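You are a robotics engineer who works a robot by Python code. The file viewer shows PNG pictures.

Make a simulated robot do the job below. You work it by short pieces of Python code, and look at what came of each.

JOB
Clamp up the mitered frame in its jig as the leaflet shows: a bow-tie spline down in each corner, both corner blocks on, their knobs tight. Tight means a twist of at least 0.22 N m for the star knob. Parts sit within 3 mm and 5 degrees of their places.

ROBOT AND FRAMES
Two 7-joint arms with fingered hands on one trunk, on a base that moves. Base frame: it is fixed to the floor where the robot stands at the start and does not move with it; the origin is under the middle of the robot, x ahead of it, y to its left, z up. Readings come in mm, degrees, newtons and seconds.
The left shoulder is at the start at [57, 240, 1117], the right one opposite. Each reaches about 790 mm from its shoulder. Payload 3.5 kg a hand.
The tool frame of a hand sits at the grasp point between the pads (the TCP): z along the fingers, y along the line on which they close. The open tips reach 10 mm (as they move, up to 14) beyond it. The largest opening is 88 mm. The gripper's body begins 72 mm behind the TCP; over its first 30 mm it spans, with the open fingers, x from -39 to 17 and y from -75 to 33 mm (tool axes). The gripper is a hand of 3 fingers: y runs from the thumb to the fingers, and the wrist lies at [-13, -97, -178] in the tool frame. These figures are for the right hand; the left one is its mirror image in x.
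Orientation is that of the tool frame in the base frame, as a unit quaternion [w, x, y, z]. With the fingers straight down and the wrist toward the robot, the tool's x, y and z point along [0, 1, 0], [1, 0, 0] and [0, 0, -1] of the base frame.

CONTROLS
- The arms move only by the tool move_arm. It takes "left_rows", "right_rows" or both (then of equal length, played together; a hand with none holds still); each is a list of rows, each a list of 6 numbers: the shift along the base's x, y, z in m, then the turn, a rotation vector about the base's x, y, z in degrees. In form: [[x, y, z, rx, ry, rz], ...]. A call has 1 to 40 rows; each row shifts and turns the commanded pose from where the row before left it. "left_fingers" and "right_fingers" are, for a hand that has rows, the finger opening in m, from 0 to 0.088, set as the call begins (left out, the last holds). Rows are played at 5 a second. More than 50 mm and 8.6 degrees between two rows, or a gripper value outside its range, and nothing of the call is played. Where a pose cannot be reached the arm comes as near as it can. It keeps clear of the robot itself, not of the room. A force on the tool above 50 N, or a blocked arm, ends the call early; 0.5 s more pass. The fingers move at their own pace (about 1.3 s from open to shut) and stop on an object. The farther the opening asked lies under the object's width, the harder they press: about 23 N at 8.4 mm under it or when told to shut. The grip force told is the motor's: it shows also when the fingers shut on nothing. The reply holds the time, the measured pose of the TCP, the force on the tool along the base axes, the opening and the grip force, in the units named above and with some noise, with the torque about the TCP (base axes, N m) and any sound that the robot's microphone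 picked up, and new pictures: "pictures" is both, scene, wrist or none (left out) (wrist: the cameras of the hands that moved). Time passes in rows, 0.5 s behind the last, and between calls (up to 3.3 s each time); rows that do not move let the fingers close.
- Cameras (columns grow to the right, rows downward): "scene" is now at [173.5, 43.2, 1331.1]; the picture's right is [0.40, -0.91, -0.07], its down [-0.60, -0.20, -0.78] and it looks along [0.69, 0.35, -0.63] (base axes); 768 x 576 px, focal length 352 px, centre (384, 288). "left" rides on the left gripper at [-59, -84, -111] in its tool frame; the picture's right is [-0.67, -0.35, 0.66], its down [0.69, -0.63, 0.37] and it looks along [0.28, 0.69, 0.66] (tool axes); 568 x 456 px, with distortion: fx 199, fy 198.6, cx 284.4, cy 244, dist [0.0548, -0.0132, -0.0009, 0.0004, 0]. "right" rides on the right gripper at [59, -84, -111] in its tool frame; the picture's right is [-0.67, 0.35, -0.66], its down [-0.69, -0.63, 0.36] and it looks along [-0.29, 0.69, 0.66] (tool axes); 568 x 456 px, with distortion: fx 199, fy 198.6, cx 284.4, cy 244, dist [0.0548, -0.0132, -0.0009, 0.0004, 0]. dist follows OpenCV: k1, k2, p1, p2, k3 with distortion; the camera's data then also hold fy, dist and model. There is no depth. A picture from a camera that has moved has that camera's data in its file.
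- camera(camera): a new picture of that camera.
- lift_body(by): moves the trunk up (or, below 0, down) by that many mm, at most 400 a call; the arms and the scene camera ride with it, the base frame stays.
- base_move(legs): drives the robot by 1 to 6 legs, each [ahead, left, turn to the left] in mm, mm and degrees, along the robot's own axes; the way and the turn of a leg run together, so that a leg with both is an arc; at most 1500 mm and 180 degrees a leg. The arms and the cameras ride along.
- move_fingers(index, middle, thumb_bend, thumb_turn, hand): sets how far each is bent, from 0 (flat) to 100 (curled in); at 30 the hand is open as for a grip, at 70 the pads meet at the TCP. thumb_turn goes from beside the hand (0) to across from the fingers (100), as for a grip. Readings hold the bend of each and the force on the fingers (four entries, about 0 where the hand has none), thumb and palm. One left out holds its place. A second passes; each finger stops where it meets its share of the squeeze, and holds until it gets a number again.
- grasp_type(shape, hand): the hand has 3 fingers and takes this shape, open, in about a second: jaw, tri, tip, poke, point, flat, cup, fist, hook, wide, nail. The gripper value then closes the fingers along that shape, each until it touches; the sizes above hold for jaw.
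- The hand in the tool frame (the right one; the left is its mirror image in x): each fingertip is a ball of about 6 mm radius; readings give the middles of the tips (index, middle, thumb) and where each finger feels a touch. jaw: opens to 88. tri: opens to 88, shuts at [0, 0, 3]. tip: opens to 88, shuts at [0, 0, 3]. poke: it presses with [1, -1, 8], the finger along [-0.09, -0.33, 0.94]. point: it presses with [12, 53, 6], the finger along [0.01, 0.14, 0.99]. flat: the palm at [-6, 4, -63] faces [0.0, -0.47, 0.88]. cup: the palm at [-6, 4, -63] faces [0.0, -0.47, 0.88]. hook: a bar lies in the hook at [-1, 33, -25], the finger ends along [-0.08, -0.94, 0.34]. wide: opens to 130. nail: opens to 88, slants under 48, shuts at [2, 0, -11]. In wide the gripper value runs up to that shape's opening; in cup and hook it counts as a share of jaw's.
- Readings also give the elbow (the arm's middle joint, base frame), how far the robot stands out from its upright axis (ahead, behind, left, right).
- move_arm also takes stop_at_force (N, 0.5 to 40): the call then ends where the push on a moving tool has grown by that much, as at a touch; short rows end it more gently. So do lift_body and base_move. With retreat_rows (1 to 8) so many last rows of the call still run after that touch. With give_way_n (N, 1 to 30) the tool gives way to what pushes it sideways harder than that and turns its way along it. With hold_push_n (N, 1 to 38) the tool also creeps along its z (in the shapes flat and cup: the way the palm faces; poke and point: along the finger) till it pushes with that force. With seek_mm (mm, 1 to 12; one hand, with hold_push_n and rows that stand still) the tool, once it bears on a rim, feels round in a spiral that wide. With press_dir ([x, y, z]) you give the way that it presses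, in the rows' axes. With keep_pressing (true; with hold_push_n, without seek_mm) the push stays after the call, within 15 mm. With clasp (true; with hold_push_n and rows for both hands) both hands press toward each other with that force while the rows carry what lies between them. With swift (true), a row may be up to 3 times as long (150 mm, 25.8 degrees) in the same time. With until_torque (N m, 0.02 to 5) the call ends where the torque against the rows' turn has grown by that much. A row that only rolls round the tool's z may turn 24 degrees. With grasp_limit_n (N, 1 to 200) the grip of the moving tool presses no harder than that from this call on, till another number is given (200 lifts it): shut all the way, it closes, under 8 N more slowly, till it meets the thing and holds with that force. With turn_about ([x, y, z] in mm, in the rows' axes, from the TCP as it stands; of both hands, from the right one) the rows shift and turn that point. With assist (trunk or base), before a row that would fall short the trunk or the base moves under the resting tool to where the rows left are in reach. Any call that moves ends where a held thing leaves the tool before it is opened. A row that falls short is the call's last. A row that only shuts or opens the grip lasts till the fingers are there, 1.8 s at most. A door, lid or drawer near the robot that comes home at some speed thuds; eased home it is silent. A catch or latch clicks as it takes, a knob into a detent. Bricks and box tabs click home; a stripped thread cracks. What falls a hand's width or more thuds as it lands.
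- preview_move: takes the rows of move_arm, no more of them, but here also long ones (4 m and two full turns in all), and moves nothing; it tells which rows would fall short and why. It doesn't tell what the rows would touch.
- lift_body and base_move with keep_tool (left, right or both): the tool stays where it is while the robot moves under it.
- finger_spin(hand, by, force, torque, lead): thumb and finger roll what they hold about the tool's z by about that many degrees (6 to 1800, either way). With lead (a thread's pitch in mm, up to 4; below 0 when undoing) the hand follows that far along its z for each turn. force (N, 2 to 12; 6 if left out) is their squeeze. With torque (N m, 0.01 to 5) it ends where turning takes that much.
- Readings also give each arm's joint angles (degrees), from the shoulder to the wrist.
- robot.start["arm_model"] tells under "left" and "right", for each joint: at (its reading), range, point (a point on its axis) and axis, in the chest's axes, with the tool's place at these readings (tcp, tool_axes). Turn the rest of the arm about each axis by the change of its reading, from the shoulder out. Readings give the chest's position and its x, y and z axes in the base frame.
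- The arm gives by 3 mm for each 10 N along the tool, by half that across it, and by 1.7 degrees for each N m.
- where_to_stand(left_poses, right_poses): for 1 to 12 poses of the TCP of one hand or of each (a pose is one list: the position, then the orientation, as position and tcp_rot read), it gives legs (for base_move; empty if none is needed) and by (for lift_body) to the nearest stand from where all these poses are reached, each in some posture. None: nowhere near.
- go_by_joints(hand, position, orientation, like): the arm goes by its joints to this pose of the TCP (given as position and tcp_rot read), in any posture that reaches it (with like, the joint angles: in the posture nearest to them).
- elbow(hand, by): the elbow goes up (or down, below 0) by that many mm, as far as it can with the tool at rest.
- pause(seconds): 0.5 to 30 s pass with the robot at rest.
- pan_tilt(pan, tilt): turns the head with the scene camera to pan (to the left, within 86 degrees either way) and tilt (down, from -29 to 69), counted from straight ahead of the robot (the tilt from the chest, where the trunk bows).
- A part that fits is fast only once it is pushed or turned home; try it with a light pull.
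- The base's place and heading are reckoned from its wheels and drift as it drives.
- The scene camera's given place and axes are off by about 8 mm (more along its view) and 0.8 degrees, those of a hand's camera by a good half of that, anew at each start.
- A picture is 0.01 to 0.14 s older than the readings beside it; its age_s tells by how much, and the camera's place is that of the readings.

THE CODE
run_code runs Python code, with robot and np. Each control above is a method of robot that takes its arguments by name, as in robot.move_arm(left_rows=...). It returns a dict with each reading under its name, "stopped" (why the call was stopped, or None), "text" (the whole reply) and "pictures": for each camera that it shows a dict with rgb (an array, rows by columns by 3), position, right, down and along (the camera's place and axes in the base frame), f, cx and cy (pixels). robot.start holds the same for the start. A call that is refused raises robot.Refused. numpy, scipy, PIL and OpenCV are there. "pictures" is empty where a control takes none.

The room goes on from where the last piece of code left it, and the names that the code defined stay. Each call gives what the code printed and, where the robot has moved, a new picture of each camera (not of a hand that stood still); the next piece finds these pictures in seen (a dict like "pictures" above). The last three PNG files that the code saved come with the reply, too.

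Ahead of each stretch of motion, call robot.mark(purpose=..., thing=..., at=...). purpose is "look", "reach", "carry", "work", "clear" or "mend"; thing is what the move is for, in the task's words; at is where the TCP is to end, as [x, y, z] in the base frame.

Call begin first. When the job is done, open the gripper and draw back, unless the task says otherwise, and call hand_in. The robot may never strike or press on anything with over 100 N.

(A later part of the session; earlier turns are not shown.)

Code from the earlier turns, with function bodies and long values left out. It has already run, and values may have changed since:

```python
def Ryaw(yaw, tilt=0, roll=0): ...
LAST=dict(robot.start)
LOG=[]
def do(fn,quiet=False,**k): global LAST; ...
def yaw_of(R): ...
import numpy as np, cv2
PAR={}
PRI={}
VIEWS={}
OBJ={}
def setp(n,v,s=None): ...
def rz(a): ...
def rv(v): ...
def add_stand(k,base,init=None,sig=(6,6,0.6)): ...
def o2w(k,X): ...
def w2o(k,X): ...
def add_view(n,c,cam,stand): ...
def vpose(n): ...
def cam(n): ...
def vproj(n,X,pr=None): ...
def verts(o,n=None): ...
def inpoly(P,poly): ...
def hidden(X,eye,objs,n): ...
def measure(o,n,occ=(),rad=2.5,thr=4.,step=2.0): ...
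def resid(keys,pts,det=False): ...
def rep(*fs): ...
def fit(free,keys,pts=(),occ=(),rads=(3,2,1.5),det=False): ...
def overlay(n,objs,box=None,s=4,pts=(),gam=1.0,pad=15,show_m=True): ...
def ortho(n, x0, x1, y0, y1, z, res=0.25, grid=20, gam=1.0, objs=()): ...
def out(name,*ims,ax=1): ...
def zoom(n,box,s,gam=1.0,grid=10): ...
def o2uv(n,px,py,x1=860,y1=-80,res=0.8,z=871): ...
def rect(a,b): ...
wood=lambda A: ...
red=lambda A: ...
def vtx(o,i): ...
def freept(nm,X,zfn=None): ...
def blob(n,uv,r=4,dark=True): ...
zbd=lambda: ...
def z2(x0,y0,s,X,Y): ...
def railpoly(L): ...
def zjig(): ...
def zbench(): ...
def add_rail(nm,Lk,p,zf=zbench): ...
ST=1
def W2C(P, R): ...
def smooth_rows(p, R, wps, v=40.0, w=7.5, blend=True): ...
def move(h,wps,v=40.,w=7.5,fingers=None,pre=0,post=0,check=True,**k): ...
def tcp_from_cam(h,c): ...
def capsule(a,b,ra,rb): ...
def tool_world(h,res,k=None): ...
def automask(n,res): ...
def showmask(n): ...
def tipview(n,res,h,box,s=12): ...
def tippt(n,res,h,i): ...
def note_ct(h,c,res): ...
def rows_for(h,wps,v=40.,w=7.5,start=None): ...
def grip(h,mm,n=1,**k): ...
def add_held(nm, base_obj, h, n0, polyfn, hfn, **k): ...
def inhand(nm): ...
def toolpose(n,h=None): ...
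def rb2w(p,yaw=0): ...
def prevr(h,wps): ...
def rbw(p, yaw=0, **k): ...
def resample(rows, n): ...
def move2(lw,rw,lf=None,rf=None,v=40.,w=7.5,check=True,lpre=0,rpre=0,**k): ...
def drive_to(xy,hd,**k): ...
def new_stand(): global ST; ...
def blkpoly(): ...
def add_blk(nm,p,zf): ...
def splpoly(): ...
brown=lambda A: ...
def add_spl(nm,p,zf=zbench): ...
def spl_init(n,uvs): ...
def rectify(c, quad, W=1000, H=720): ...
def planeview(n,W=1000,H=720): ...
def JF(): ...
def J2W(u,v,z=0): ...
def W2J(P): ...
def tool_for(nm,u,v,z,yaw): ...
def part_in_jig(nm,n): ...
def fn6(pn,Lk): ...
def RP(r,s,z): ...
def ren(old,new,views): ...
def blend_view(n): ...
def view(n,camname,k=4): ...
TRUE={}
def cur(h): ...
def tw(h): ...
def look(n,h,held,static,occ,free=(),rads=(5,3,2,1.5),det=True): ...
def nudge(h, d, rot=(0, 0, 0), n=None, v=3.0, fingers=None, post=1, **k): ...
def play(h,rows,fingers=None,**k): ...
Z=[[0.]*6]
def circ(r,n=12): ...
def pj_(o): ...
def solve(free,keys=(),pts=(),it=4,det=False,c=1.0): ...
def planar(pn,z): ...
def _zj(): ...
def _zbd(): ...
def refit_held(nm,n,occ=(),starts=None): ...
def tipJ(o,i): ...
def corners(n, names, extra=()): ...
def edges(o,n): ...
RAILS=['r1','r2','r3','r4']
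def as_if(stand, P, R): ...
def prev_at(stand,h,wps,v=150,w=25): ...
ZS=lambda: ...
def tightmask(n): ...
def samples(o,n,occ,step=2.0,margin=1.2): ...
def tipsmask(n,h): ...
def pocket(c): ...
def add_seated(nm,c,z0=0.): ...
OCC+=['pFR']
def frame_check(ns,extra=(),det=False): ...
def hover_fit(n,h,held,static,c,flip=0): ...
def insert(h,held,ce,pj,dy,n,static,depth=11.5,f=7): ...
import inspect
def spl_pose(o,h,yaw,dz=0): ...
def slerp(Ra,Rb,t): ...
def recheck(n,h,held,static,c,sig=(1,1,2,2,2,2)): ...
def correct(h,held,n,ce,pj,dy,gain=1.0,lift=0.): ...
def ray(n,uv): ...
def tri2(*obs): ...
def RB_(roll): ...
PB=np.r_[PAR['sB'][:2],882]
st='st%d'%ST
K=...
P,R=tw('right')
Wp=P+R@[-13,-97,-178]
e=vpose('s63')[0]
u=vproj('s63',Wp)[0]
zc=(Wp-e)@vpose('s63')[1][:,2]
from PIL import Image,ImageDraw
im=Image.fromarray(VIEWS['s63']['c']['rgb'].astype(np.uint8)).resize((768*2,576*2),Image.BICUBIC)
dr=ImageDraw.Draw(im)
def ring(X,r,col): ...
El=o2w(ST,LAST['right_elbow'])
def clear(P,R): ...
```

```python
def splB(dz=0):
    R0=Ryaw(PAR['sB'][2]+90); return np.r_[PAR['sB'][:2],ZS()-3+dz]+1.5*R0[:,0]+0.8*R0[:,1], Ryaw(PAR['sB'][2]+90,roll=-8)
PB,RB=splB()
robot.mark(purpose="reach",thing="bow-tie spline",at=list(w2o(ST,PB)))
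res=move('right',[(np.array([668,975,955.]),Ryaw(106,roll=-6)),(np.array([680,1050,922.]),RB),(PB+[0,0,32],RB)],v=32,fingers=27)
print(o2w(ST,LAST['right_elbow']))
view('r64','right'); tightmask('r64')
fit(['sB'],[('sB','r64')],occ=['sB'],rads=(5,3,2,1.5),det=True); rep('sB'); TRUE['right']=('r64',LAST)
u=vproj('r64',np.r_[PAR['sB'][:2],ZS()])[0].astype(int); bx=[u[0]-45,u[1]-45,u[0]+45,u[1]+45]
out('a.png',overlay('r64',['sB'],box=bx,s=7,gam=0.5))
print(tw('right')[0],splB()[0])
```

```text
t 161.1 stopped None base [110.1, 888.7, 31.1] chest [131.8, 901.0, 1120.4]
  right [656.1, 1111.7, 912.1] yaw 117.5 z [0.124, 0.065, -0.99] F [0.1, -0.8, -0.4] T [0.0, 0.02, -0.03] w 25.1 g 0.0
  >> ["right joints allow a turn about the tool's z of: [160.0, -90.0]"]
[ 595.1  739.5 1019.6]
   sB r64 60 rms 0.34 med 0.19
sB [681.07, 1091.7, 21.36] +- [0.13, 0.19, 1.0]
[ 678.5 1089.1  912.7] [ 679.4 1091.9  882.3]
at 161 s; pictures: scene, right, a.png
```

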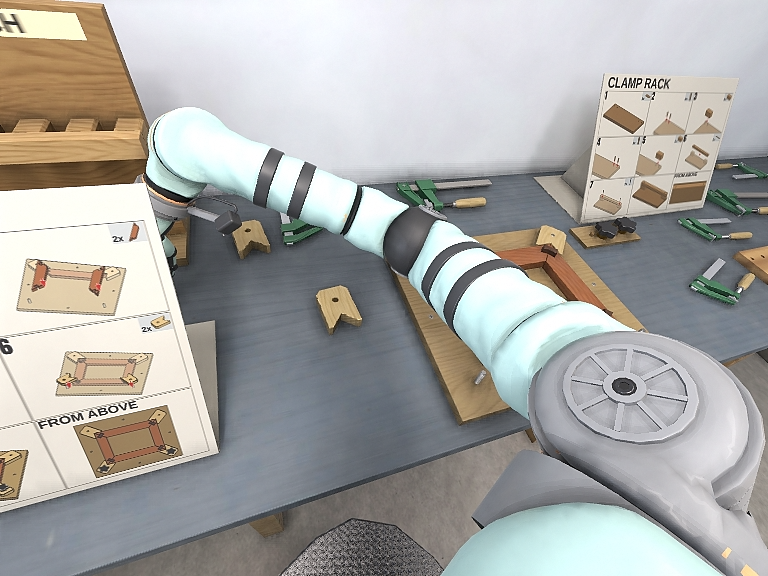

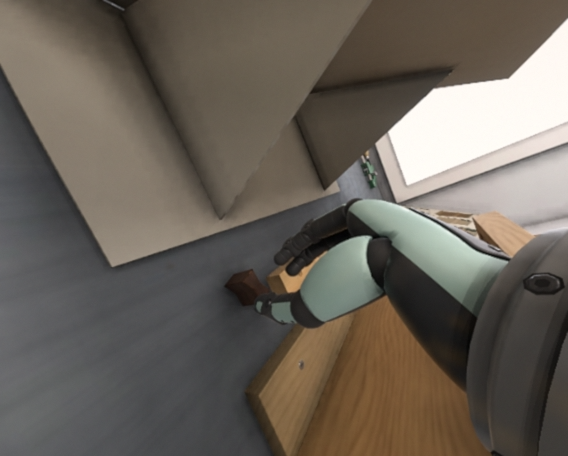

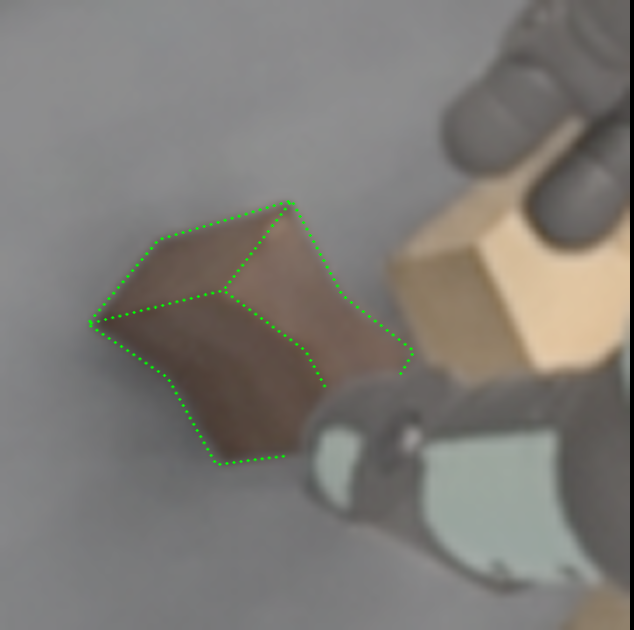

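```python
PB,RB=splB()
res=move('right',[(PB+[0,0,16],RB),(PB,RB)],v=13)
res=grip('right',0,grasp_limit_n=7)
view('r65','right'); tightmask('r65')
add_held('hB','sB','right','r65',splpoly,lambda:PAR['splH'][0],wbot=1.0); PRI['hB']=(np.zeros(6),np.array([2,3,.25,2,2,3]))
fit(['hB'],[('hB','r65')],occ=['hB'],rads=(4,2.5,1.5,1.2),det=True); rep('hB'); print(inhand('hB'))
print(inhand('hC')[1],inhand('hD')[1],PAR['hC'],PAR['hD'])
bx=[225,245,295,320]
out('a.png',overlay('r65',['hB'],box=bx,s=8,gam=0.5),zoom('r65',bx,8,gam=0.5))
```

```text
t 162.5 stopped None base [110.2, 888.7, 31.1] chest [131.9, 901.3, 1120.2]
  right [657.4, 1115.5, 882.1] yaw 113.1 z [0.128, 0.059, -0.99] F [0.1, 0.7, 0.3] T [0.01, 0.0, 0.01] w 25.1 g 0.0
  >> ["right joints allow a turn about the tool's z of: [170.0, -80.0]"]
t 164.0 stopped None base [110.2, 888.7, 31.1] chest [131.9, 901.3, 1120.2]
  right [657.4, 1115.5, 882.3] yaw 113.1 z [0.128, 0.059, -0.99] F [-0.6, 0.5, 0.6] T [0.0, -0.03, 0.0] w 6.4 g 7.2
  >> ["right joints allow a turn about the tool's z of: [170.0, -80.0]"]
  tips [[5.3, 9.4, 3.8], [-9.3, 10.7, 3.5], [-0.1, -8.6, 1.6]] [4.6, 2.7, 0.1, 0.0, 7.1, 0.1]
   hB r65 54 rms 0.28 med 0.17
hB [0.17, 1.18, 0.04, -3.34, 1.27, -1.42] +- [0.24, 0.3, 0.25, 0.76, 0.7, 0.78]
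(array([[-1. , -0. , -0.2],
       [-0. ,  1. ,  0.1],
       [ 0.2,  0.1, -1. ]]), array([ 2.8, -0.1, 23.9]))
[ 1.6 -1.8 24.1] [ 0.7 -2.6 22.4] [ 0.3  2.7  0.   1.6 -1.4  0.3] [ 2.2  1.3  1.6  1.4 -1.4  1.2]
at 164 s; pictures: scene, right, a.png
```

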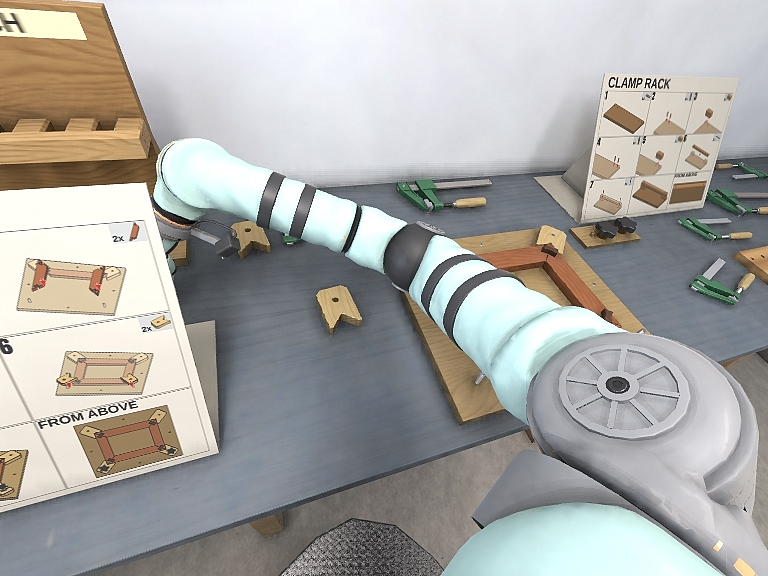

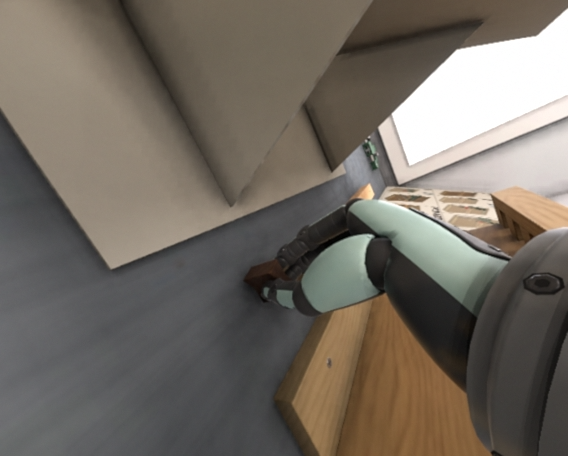

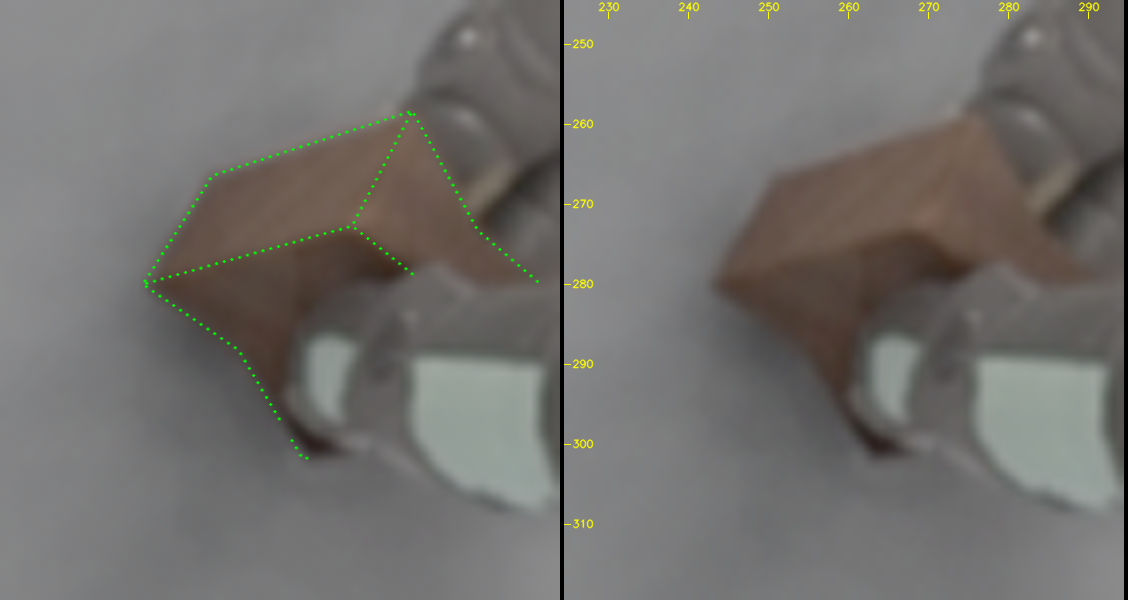

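```python
ce,hd=pocket('FL')
cands=[tool_for('hB',ce[0],ce[1],ce[2]+6,hd+a) for a in (0,180)]
print([ (P.round(1),round(yaw_of(R),1)) for P,R in cands])
PT,RT=min(cands,key=lambda c:abs((yaw_of(c[1])-49+180)%360-180))
TRUE['right']=('r65',LAST); p0,R0=tw('right')
wps=[(p0+[0,-3,25],R0),(np.array([678,1010,935.]),slerp(R0,RT,0.1)),(np.array([668,850,952.]),slerp(R0,RT,0.55)),(np.r_[PT[0]+1,PT[1]+30,952],slerp(R0,RT,0.95)),(PT+[0,0,14],RT),(PT,RT)]
robot.mark(purpose="carry",thing="bow-tie spline",at=list(w2o(ST,PT)))
res=move('right',wps,v=32,w=7,post=1)
view('r66','right'); tightmask('r66'); view('s66','scene')
out('a.png',overlay('r66',RAILS+['jig','bL','bR','hB','pNL','bA'],box=[0,0,568,456],s=2,gam=0.9))
u=vproj('s66',J2W(*ce))[0].astype(int); out('b.png',overlay('s66',RAILS+['hB','bL'],box=[u[0]-70,u[1]-60,u[0]+70,u[1]+60],s=7,gam=0.7))
```

```text
[(array([658.2, 639.8, 924.2]), np.float64(49.2)), (array([661.8, 640.3, 924.2]), np.float64(-130.8))]
t 167.8 stopped None base [110.1, 888.7, 31.1] chest [132.0, 899.2, 1118.5]
  right [650.2, 662.2, 924.2] yaw 51.5 z [0.165, -0.053, -0.985] F [-0.4, 0.2, -0.3] T [0.03, 0.02, 0.02] w 7.4 g 7.3
  >> ["right joints allow a turn about the tool's z of: [90.0, -250.0]"]
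at 168 s; pictures: scene, right, a.png, b.png
```

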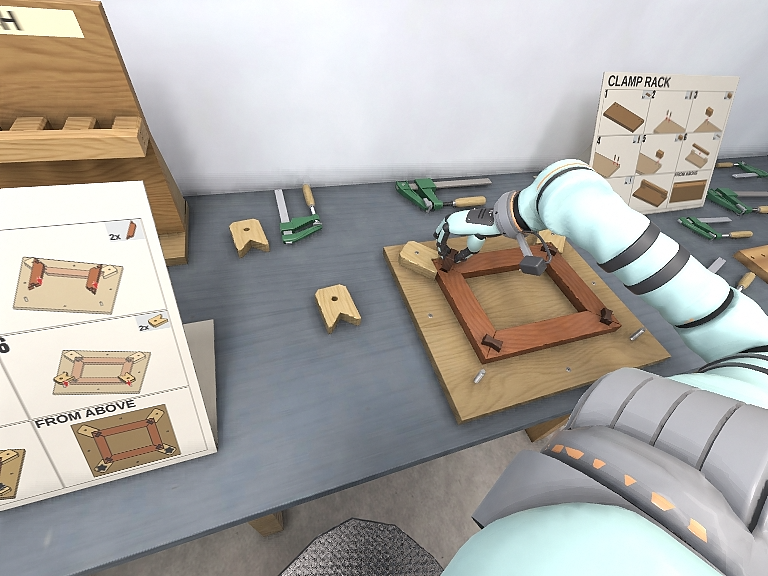

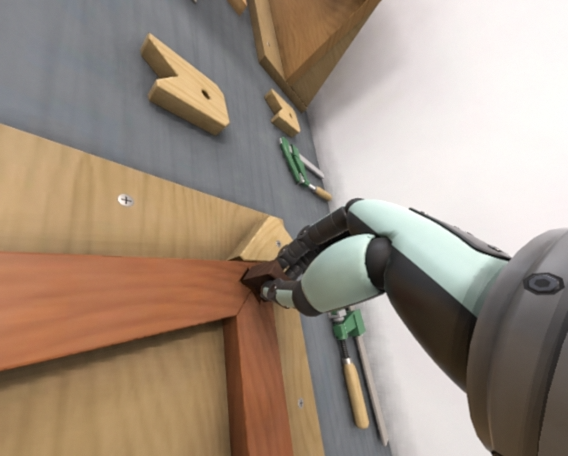

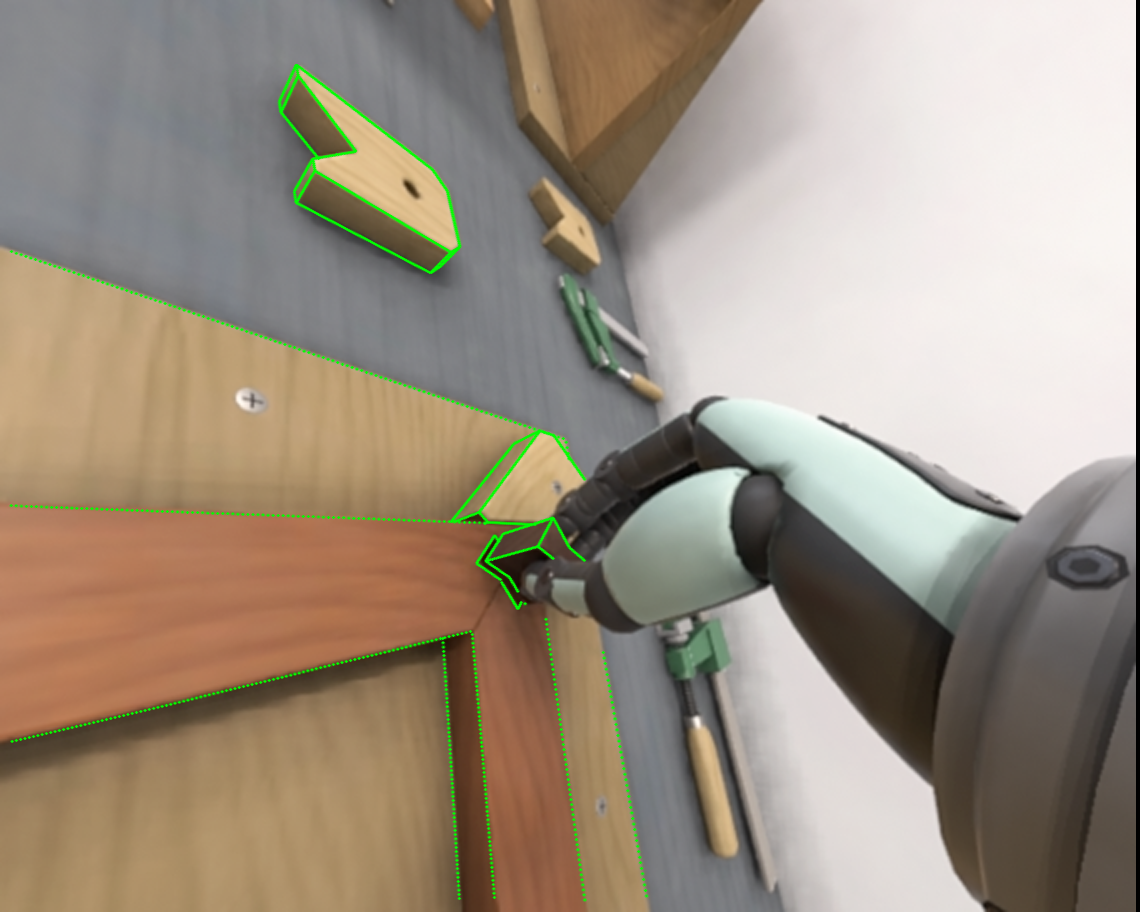

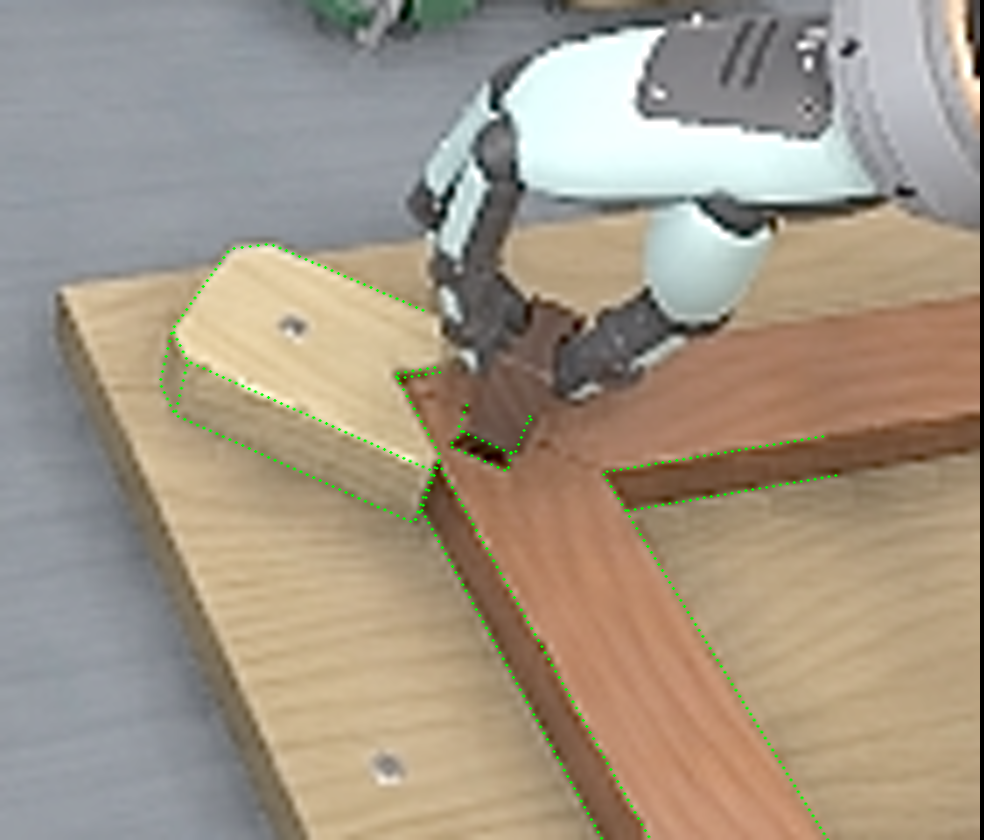

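```python
src=inspect.getsource(hover_fit).replace("def hover_fit(n,h,held,static,c,flip=0):","def hover_fit2(n,h,held,static,c,smask=()):").replace("tipsmask(sn,h)","tipsmask(sn,h); VIEWS[sn]['mask']=list(VIEWS[sn]['mask'])+list(smask); VIEWS[sn]['mask_tips']+=list(smask)")
exec(src)
SM=[[(530,150),(530,235),(565,245),(600,275),(670,345),(680,372),(600,368),(555,410),(530,440),(530,576),(768,576),(768,150)]]
STF=['r1','r2','jig','bL','bA']
ce,pj,dy=hover_fit2('r67','right','hB',STF,'FL',SM)
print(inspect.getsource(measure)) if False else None
```

```text
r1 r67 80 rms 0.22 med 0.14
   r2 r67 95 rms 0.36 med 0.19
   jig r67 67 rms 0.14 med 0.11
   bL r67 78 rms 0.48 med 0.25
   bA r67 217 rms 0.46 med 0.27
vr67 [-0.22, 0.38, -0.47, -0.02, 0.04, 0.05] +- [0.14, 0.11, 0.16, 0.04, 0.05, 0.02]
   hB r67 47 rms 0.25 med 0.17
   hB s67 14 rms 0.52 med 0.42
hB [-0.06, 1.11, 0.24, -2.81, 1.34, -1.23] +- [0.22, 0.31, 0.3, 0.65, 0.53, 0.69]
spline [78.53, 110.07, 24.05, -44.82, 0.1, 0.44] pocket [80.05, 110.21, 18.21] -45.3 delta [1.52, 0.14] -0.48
at 168 s; pictures: a.png
```

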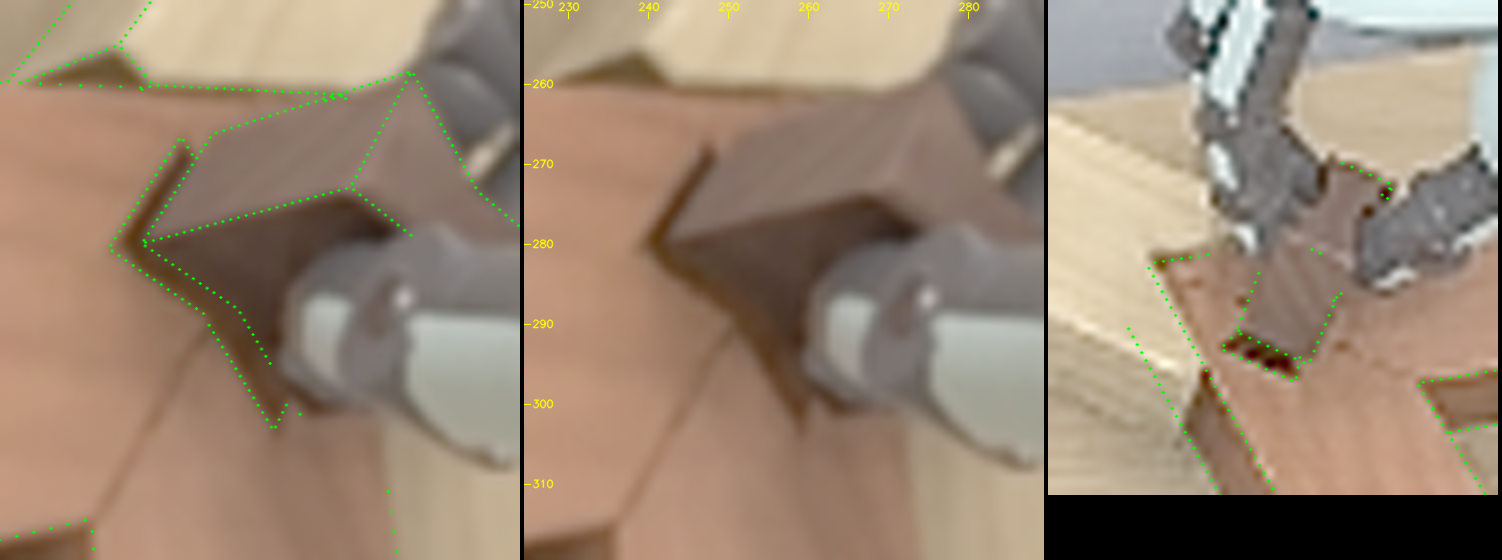

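```python
d,p2=insert('right','hB',ce+[0.15,-0.1,0],pj,dy,'r68',STF,depth=10.5)
```

```text
t 170.1 stopped None base [110.2, 888.7, 31.1] chest [131.8, 899.3, 1118.5]
  right [652.6, 660.9, 909.2] yaw 50.9 z [0.164, -0.056, -0.985] F [-0.2, -0.2, -0.5] T [-0.01, 0.0, 0.01] w 7.4 g 6.4
  >> ["right joints allow a turn about the tool's z of: [90.0, -250.0]"]
  ff [4.9, 2.2, 0.0, 0.1, 7.4, 0.0] mean None
spline [81.38, 110.23, 8.64, -45.26, 0.13, 0.3] depth 10.6
at 170 s; pictures: scene, right, b.png
```

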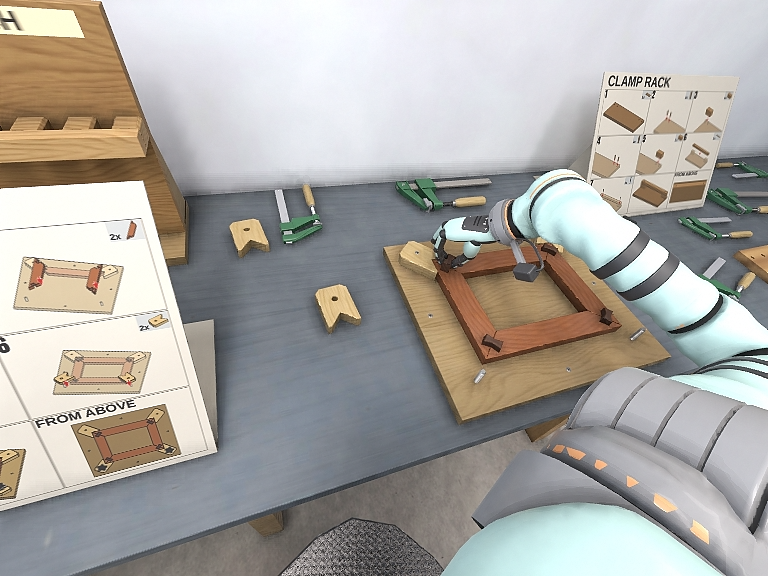

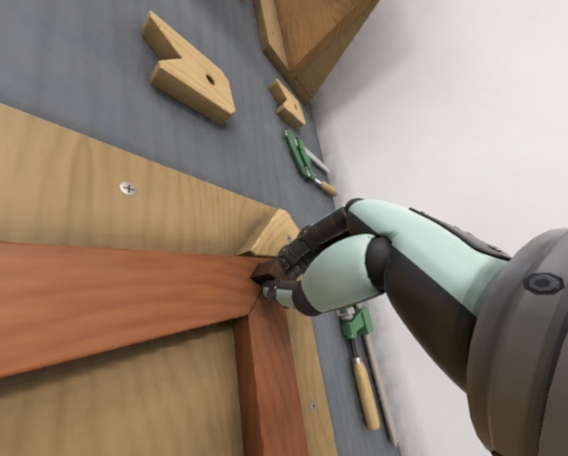

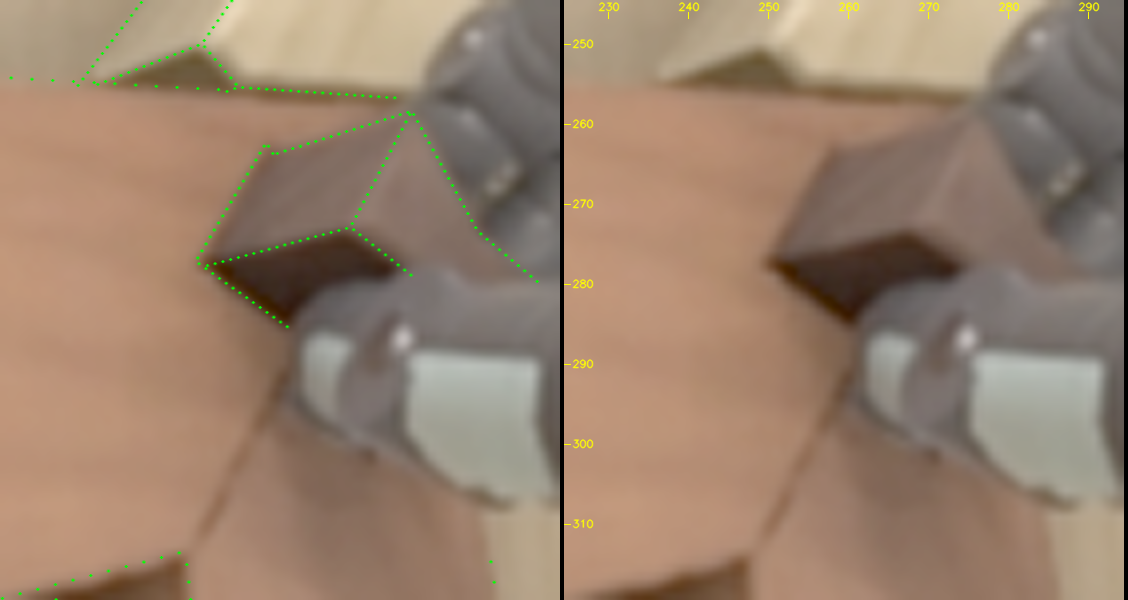

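```python
robot.mark(purpose="clear",thing="bow-tie spline",at=list(np.array(LAST['right_position'])+[0,0,24]))
res=play('right',nudge('right',[0,0,2.5],n=1)+Z*2+nudge('right',[0,0,22],n=2),fingers=22)
add_seated('pFL','FL'); PRI['pFL']=(PAR['pFL'].copy(),np.array([1,1,2,10.])); OCC.append('pFL')
view('r69','right'); tightmask('r69'); view('s69','scene'); VIEWS['s69']['mask']=list(VIEWS['s69']['mask'])+SM
fit(['vr69'],[(o,'r69') for o in STF],occ=OCC,rads=(3,1.5,1.2))
fit(['pFL'],[('pFL','r69')],occ=OCC,rads=(3,1.5,1.2),det=True); rep('pFL'); TRUE['right']=('r69',LAST)
frame_check(['r69','s69'],extra=['pNL','pFL'])
n='r69'; u=vproj(n,J2W(*pocket('FL')[0]))[0].astype(int); bx=[u[0]-35,u[1]-40,u[0]+35,u[1]+30]
out('a.png',overlay(n,['pFL','r1','r2'],box=bx,s=8,gam=0.5),zoom(n,bx,8,gam=0.5))
print(blkpoly(), [k for k in PAR if not k.startswith('v')])
```

```text
t 171.4 stopped None base [110.1, 888.7, 31.1] chest [131.0, 899.2, 1121.3]
  right [651.3, 662.2, 935.0] yaw 50.9 z [0.164, -0.056, -0.985] F [0.2, 0.6, -0.4] T [-0.02, 0.0, 0.01] w 19.3 g 0.2
  >> ["right joints allow a turn about the tool's z of: [100.0, -250.0]"]
  ff [0.0, 0.1, 0.0, 0.1, 0.0, 0.0] mean None
   pFL r69 38 rms 0.38 med 0.10
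pFL [79.89, 109.83, -46.09, 0.44] +- [0.79, 0.17, 0.76, 0.91]
[[80.29, 0.1, 0.16], [-0.02, 109.76, 90.14], [-80.6, -0.6, -180.37], [-0.38, -110.66, -89.69]]
FL {'shear': 0.17, 'gap': -0.12, 'ang': -0.02, 'c': [79.92, 109.99, 18.21]}
NL {'shear': 0.17, 'gap': 0.01, 'ang': -0.51, 'c': [-79.89, 109.45, 18.21]}
NR {'shear': 0.37, 'gap': 0.98, 'ang': 0.68, 'c': [-80.78, -110.81, 18.21]}
FR {'shear': -0.51, 'gap': 0.91, 'ang': -0.15, 'c': [80.04, -110.03, 18.21]}
pNL [-80.45, 109.84, 45.46, 1.27] +- [0.6, 0.84, 1.43, 1.25]
pFL [80.3, 109.83, -45.72, 0.12] +- [0.43, 0.15, 0.71, 0.5]
[[  0.    0. ]
 [-20.3  20.3]
 [-20.3  25.9]
 [ 45.6  25.9]
 [ 53.6  17.9]
 [ 53.6 -17.9]
 [ 45.6 -25.9]
 [-20.3 -25.9]
 [-20.3 -20.3]] ['mscene', 'mleft', 'mright', 'st0', 'st1', 'zb', 'board', 'boardD', 'jig', 'jigD', 'h1', 'h2', 'h3', 'h4', 'bh1', 'bh2', 'W', 'T', 'Ll', 'Ls', 'sock', 'r4', 'r3', 'r2', 'r1', 'h4r', 'st2', 'blk', 'blkH', 'hole', 'bL', 'bR', 'bA', 'bB', 'spl', 'splH', 'sA', 'sB', 'sC', 'sD', 'h1l', 'r1t', 'r1o', 'tmp', 'r1m', 'scR', 'scF', 'scN', 'scL', 'scRt', 'r4o', 'gz', 'h2r', 'r2o', 'h3r', 'r3o', 'st3', 'hC', 'pFR', 'st4', 'hD', 'st5', 'pNR', 'hA', 'pNL', 'st6', 'hB', 'pFL']
at 171 s; pictures: scene, right, a.png
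```

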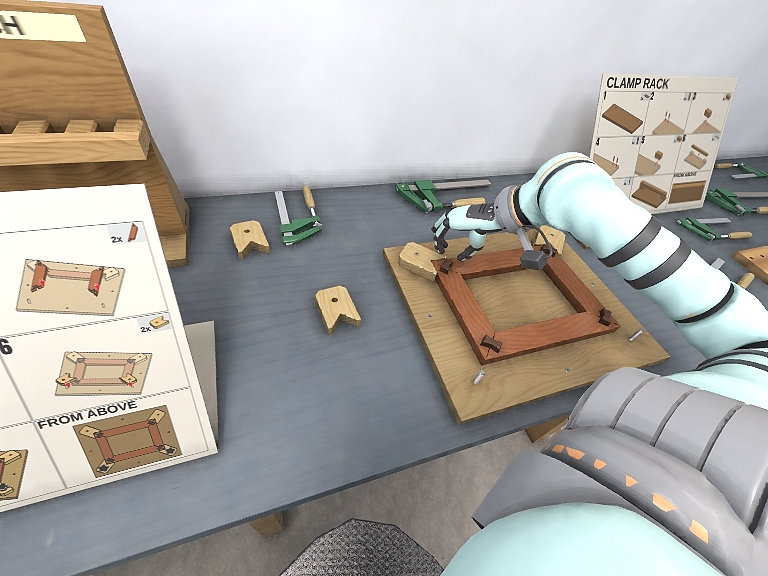

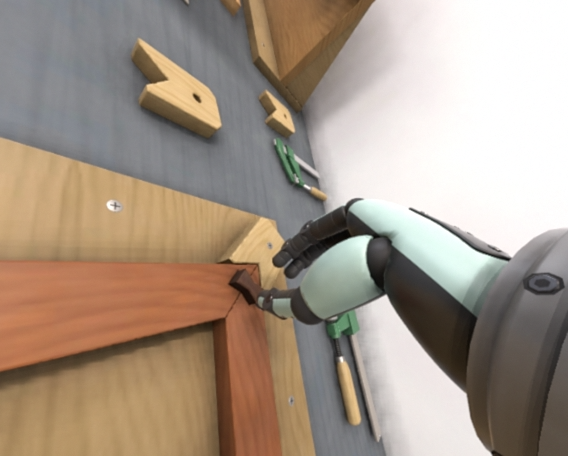

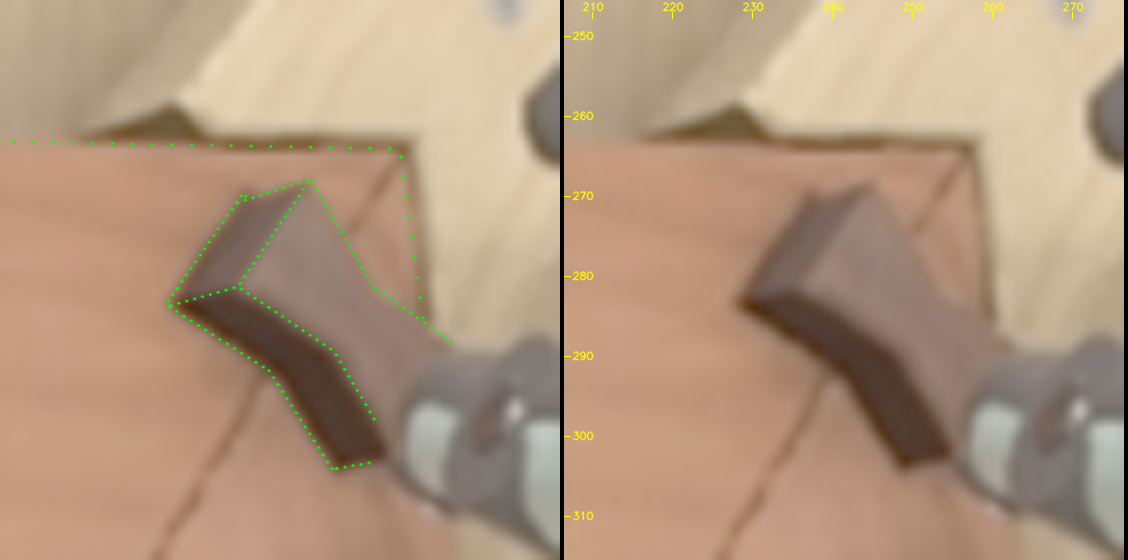

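```python
print(PAR['hole'],PAR['blkH'],{k:v for k,v in OBJ['bA'].items() if k!='fn'},{k:v for k,v in OBJ['pFL'].items() if k!='fn'})
def drawcyl(n,cs,box,s=10,gam=0.8):
    # cs: list of (centre3, radius, colour) horizontal circles
    rgb=VIEWS[n]['c']['rgb'].astype(float); x0,y0,x1,y1=box
    im=Image.fromarray((255*(np.clip(rgb,0,255)/255)**gam).astype(np.uint8)).crop(box).resize(((x1-x0)*s,(y1-y0)*s),Image.BICUBIC); dr=ImageDraw.Draw(im)
    t=np.linspace(0,2*np.pi,40)
    for cc in cs:
        c,r,col=cc[:3]; Rr=cc[3] if len(cc)>3 else np.eye(3)
        uu=(vproj(n,np.array(c)+r*np.c_[np.cos(t),np.sin(t),0*t]@Rr.T)-[x0,y0]+PXO)*s
        for a in uu: dr.ellipse([a[0]-1,a[1]-1,a[0]+1,a[1]+1],fill=col)
    return im
PXO=0.5
STUD={'NL':[-120,150,38,4],'NR':[-120,-150,38,4]}
def studim(n,k,s=10,w=22):
    u,v,z,r=STUD[k]; p=vproj(n,J2W(u,v,z/2))[0].astype(int)
    return drawcyl(n,[(J2W(u,v,0),r,'lime'),(J2W(u,v,z),r,'red')],[p[0]-w,p[1]-w,p[0]+w,p[1]+w],s)
def row(ims):
    W=sum(i.width for i in ims)+4*len(ims); H=max(i.height for i in ims); o=Image.new('RGB',(W,H)); x=0
    for i in ims: o.paste(i,(x,0)); x+=i.width+4
    return o
row([studim('l57','NL',8,24),studim('l61','NL',8,24),studim('s61','NL',12,16),studim('r61','NL',12,16)]).save('a.png')
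row([studim('r52','NR',8,24),studim('R54','NR',8,24),studim('s61','NR',12,16),studim('l61','NR',8,24)]).save('b.png')
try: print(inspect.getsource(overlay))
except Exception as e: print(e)
```

```text
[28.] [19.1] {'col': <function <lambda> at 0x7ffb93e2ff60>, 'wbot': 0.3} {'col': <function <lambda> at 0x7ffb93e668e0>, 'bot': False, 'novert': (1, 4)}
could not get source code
at 171 s; pictures: a.png, b.png
```

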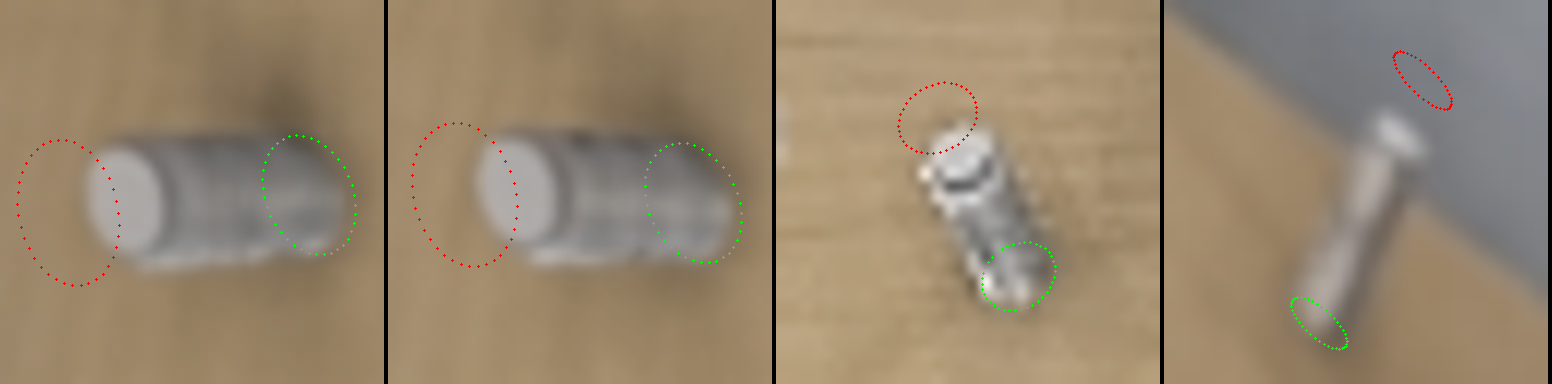

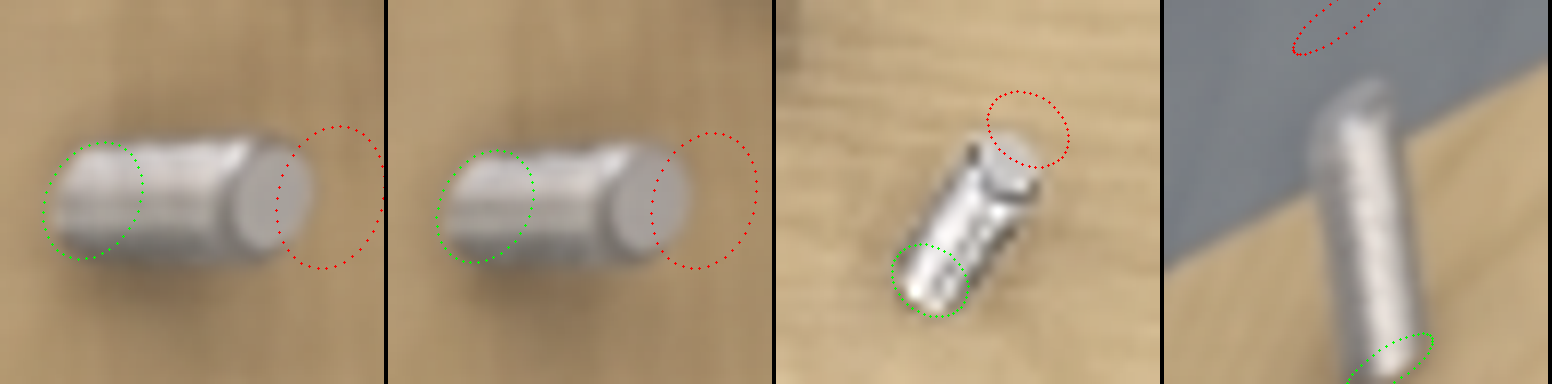

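```python
def zp(n,k,x,y,s,w):
    u,v,z,r=[-120,150 if k=='NL' else -150,38,4]; p=vproj(n,J2W(u,v,z/2))[0].astype(int); return (n,(p[0]-w+x/s-PXO,p[1]-w+y/s-PXO))
X,e=tri2(zp('l57','NL',124,201,8,24),zp('l61','NL',128,190,8,24),zp('s61','NL',189,152,12,16),zp('r61','NL',236,137,12,16)); print(W2J(X).round(2),e)
X,e=tri2(zp('r52','NR',272,196,8,24),zp('R54','NR',263,200,8,24),zp('s61','NR',233,160,12,16),zp('l61','NR',191,100,8,24)); print(W2J(X).round(2),e)
def holeim(n,o,s=14,w=14,r=4.75):
    poly,hh,R,t=OBJ[o]['fn'](n); c=t+R@[PAR['hole'][0],0,hh]; p=vproj(n,c)[0].astype(int)
    return drawcyl(n,[(c,r,'lime',R)],[p[0]-w,p[1]-w,p[0]+w,p[1]+w],s)
row([holeim('r62','bA'),holeim('s63','bA'),holeim('r67','bA'),holeim('s62','bB')]).save('a.png')
```

```text
[-119.8  149.5   30. ] [0.2, 0.3, 0.5, 0.2]
[-120.  -150.1   29.8] [0.1, 0.1, 0.4, 0.3]
at 171 s; pictures: a.png
```

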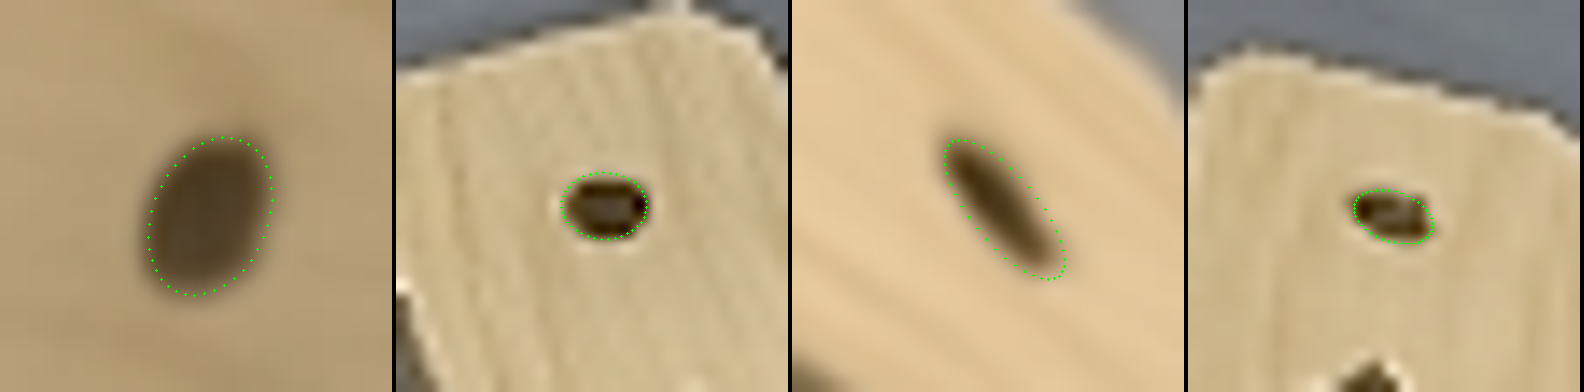

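```python
STUD={'NL':[-120,149.8,30,4],'NR':[-120,-150.1,30,4]}
for o in ['h2r','h3r','h4r']: print(o,inhand(o)[1].round(1))
for fn,k,res in LOG:
    if k.get('grasp_limit_n',0)>=10: h='right' if 'right_rows' in k else 'left'; print(k.get('grasp_limit_n'),res[h+'_width'],res[h+'_fingertips'],res[h+'_finger forces'])
for uv in [(284,243),(283,232),(276,191),(321,232)]:
    e,d=ray('s69',uv); print(uv,(e+d*(865-e[2])/d[2]).round(0))
def fcorner():
    out_={}
    for c,(a,b) in dict(NL=('r3','r2'),NR=('r3','r4')).items():
        s=1 if c=='NL' else -1
        A=np.array([W2J(x) for x in verts(a)]); B=np.array([W2J(x) for x in verts(b)])
        ia=np.argmax(-A[:,0]+s*A[:,1]); ib=np.argmax(-B[:,0]+s*B[:,1]); out_[c]=(A[ia,:2].round(2).tolist(),B[ib,:2].round(2).tolist())
    return out_
print(fcorner())
out('a.png',zoom('r62',[140,330,260,425],9,gam=0.8)); out('b.png',zoom('r69',[120,30,235,145],9,gam=0.8))
```

```text
h2r [-0.  -2.3 12.6]
h3r [ 0.1  0.5 13.4]
h4r [ 0.3  0.2 15.1]
12 34.4 [[-5.6, 22.5, 3.3], [10.5, 21.6, 3.0], [-0.2, -24.3, 3.5]] [6.6, 4.2, 0.0, 0.0, 10.7, 0.1]
12 34.4 [[4.5, 21.4, 4.7], [-9.2, 21.7, 2.5], [-0.3, -25.8, 1.7]] [7.5, 3.7, 0.1, 0.1, 11.1, 0.0]
12 35.0 [[4.9, 23.4, 3.6], [-8.6, 24.7, 2.3], [0.0, -22.9, 2.9]] [7.2, 3.8, 0.1, 0.1, 10.6, 0.1]
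(284, 243) [783. 905. 865.]
(283, 232) [813. 904. 865.]
(276, 191) [943. 909. 865.]
(321, 232) [806. 835. 865.]
{'NL': ([-99.66, 129.48], [-99.96, 129.43]), 'NR': ([-101.36, -130.43], [-100.17, -131.11])}
at 171 s; pictures: a.png, b.png
```

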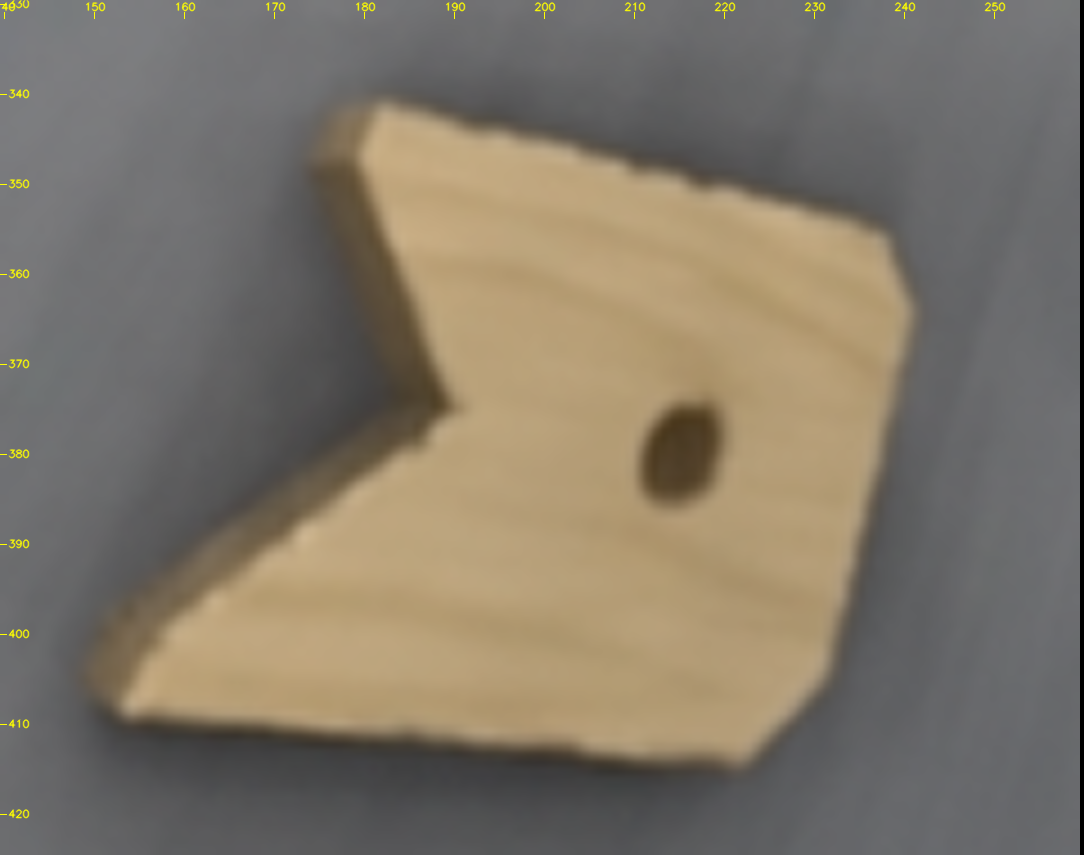

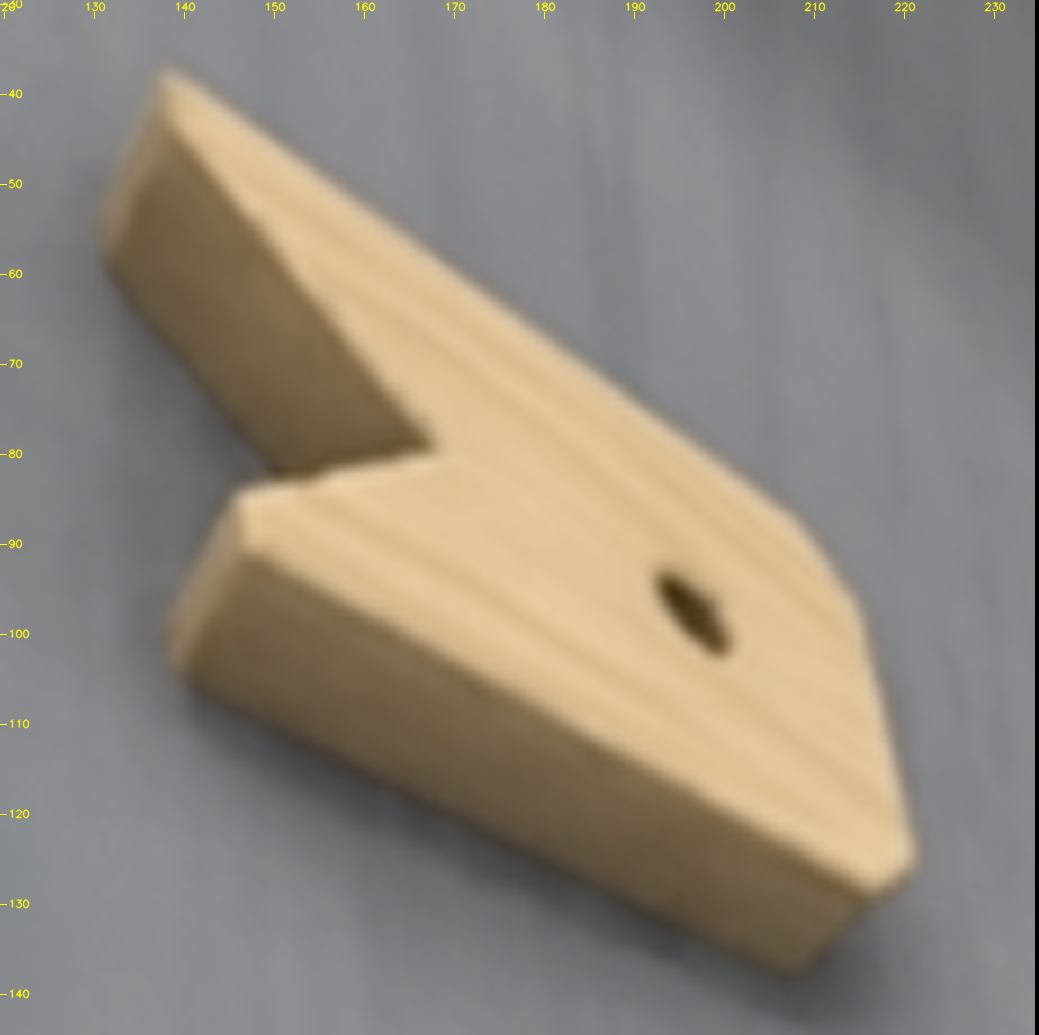

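```python
def blk_pose(o,h,dz=0,along=21):
    hd=PAR[o][2]; yaw=hd+90 if h=='right' else hd-90; R=Ryaw(yaw)
    c=np.r_[PAR[o][:2]+along*np.array([np.cos(np.radians(hd)),np.sin(np.radians(hd))]),zbench()+15.5+dz]
    return c+(1.5 if h=='right' else -1.5)*R[:,0]+0.8*R[:,1],R
PK,RK=blk_pose('bB','right'); p0,R0=tw('right'); print(PK)
robot.mark(purpose="reach",thing="corner block",at=list(w2o(ST,PK)))
res=move('right',[(p0+[2,8,22],R0),(np.r_[(p0*.25+PK*.75)[:2],945],slerp(R0,RK,0.85)),(PK+[0,0,34],RK)],v=36,fingers=63)
view('r70','right'); view('s70','scene')
print(LAST['right_fingertips'])
out('a.png',overlay('r70',['bB'],box=[140,170,400,456],s=4,gam=0.8))
u=vproj('s70',PK)[0].astype(int); out('b.png',overlay('s70',['bB'],box=[u[0]-60,u[1]-70,u[0]+90,u[1]+40],s=7,gam=0.8))
```

```text
[800.  966.  873.2]
t 174.4 stopped None base [110.1, 888.7, 31.1] chest [132.8, 900.6, 1121.7]
  right [782.3, 992.8, 907.3] yaw 104.2 z [-0.002, -0.002, -1.0] F [-0.5, -0.3, -0.2] T [0.04, -0.01, 0.01] w 65.2 g 0.0
  >> ["right joints allow a turn about the tool's z of: [150.0, -20.0]"]
[[4.6, 36.9, 3.7], [-8.7, 37.3, 2.8], [0.4, -37.9, 2.7]]
at 174 s; pictures: scene, right, a.png, b.png
```

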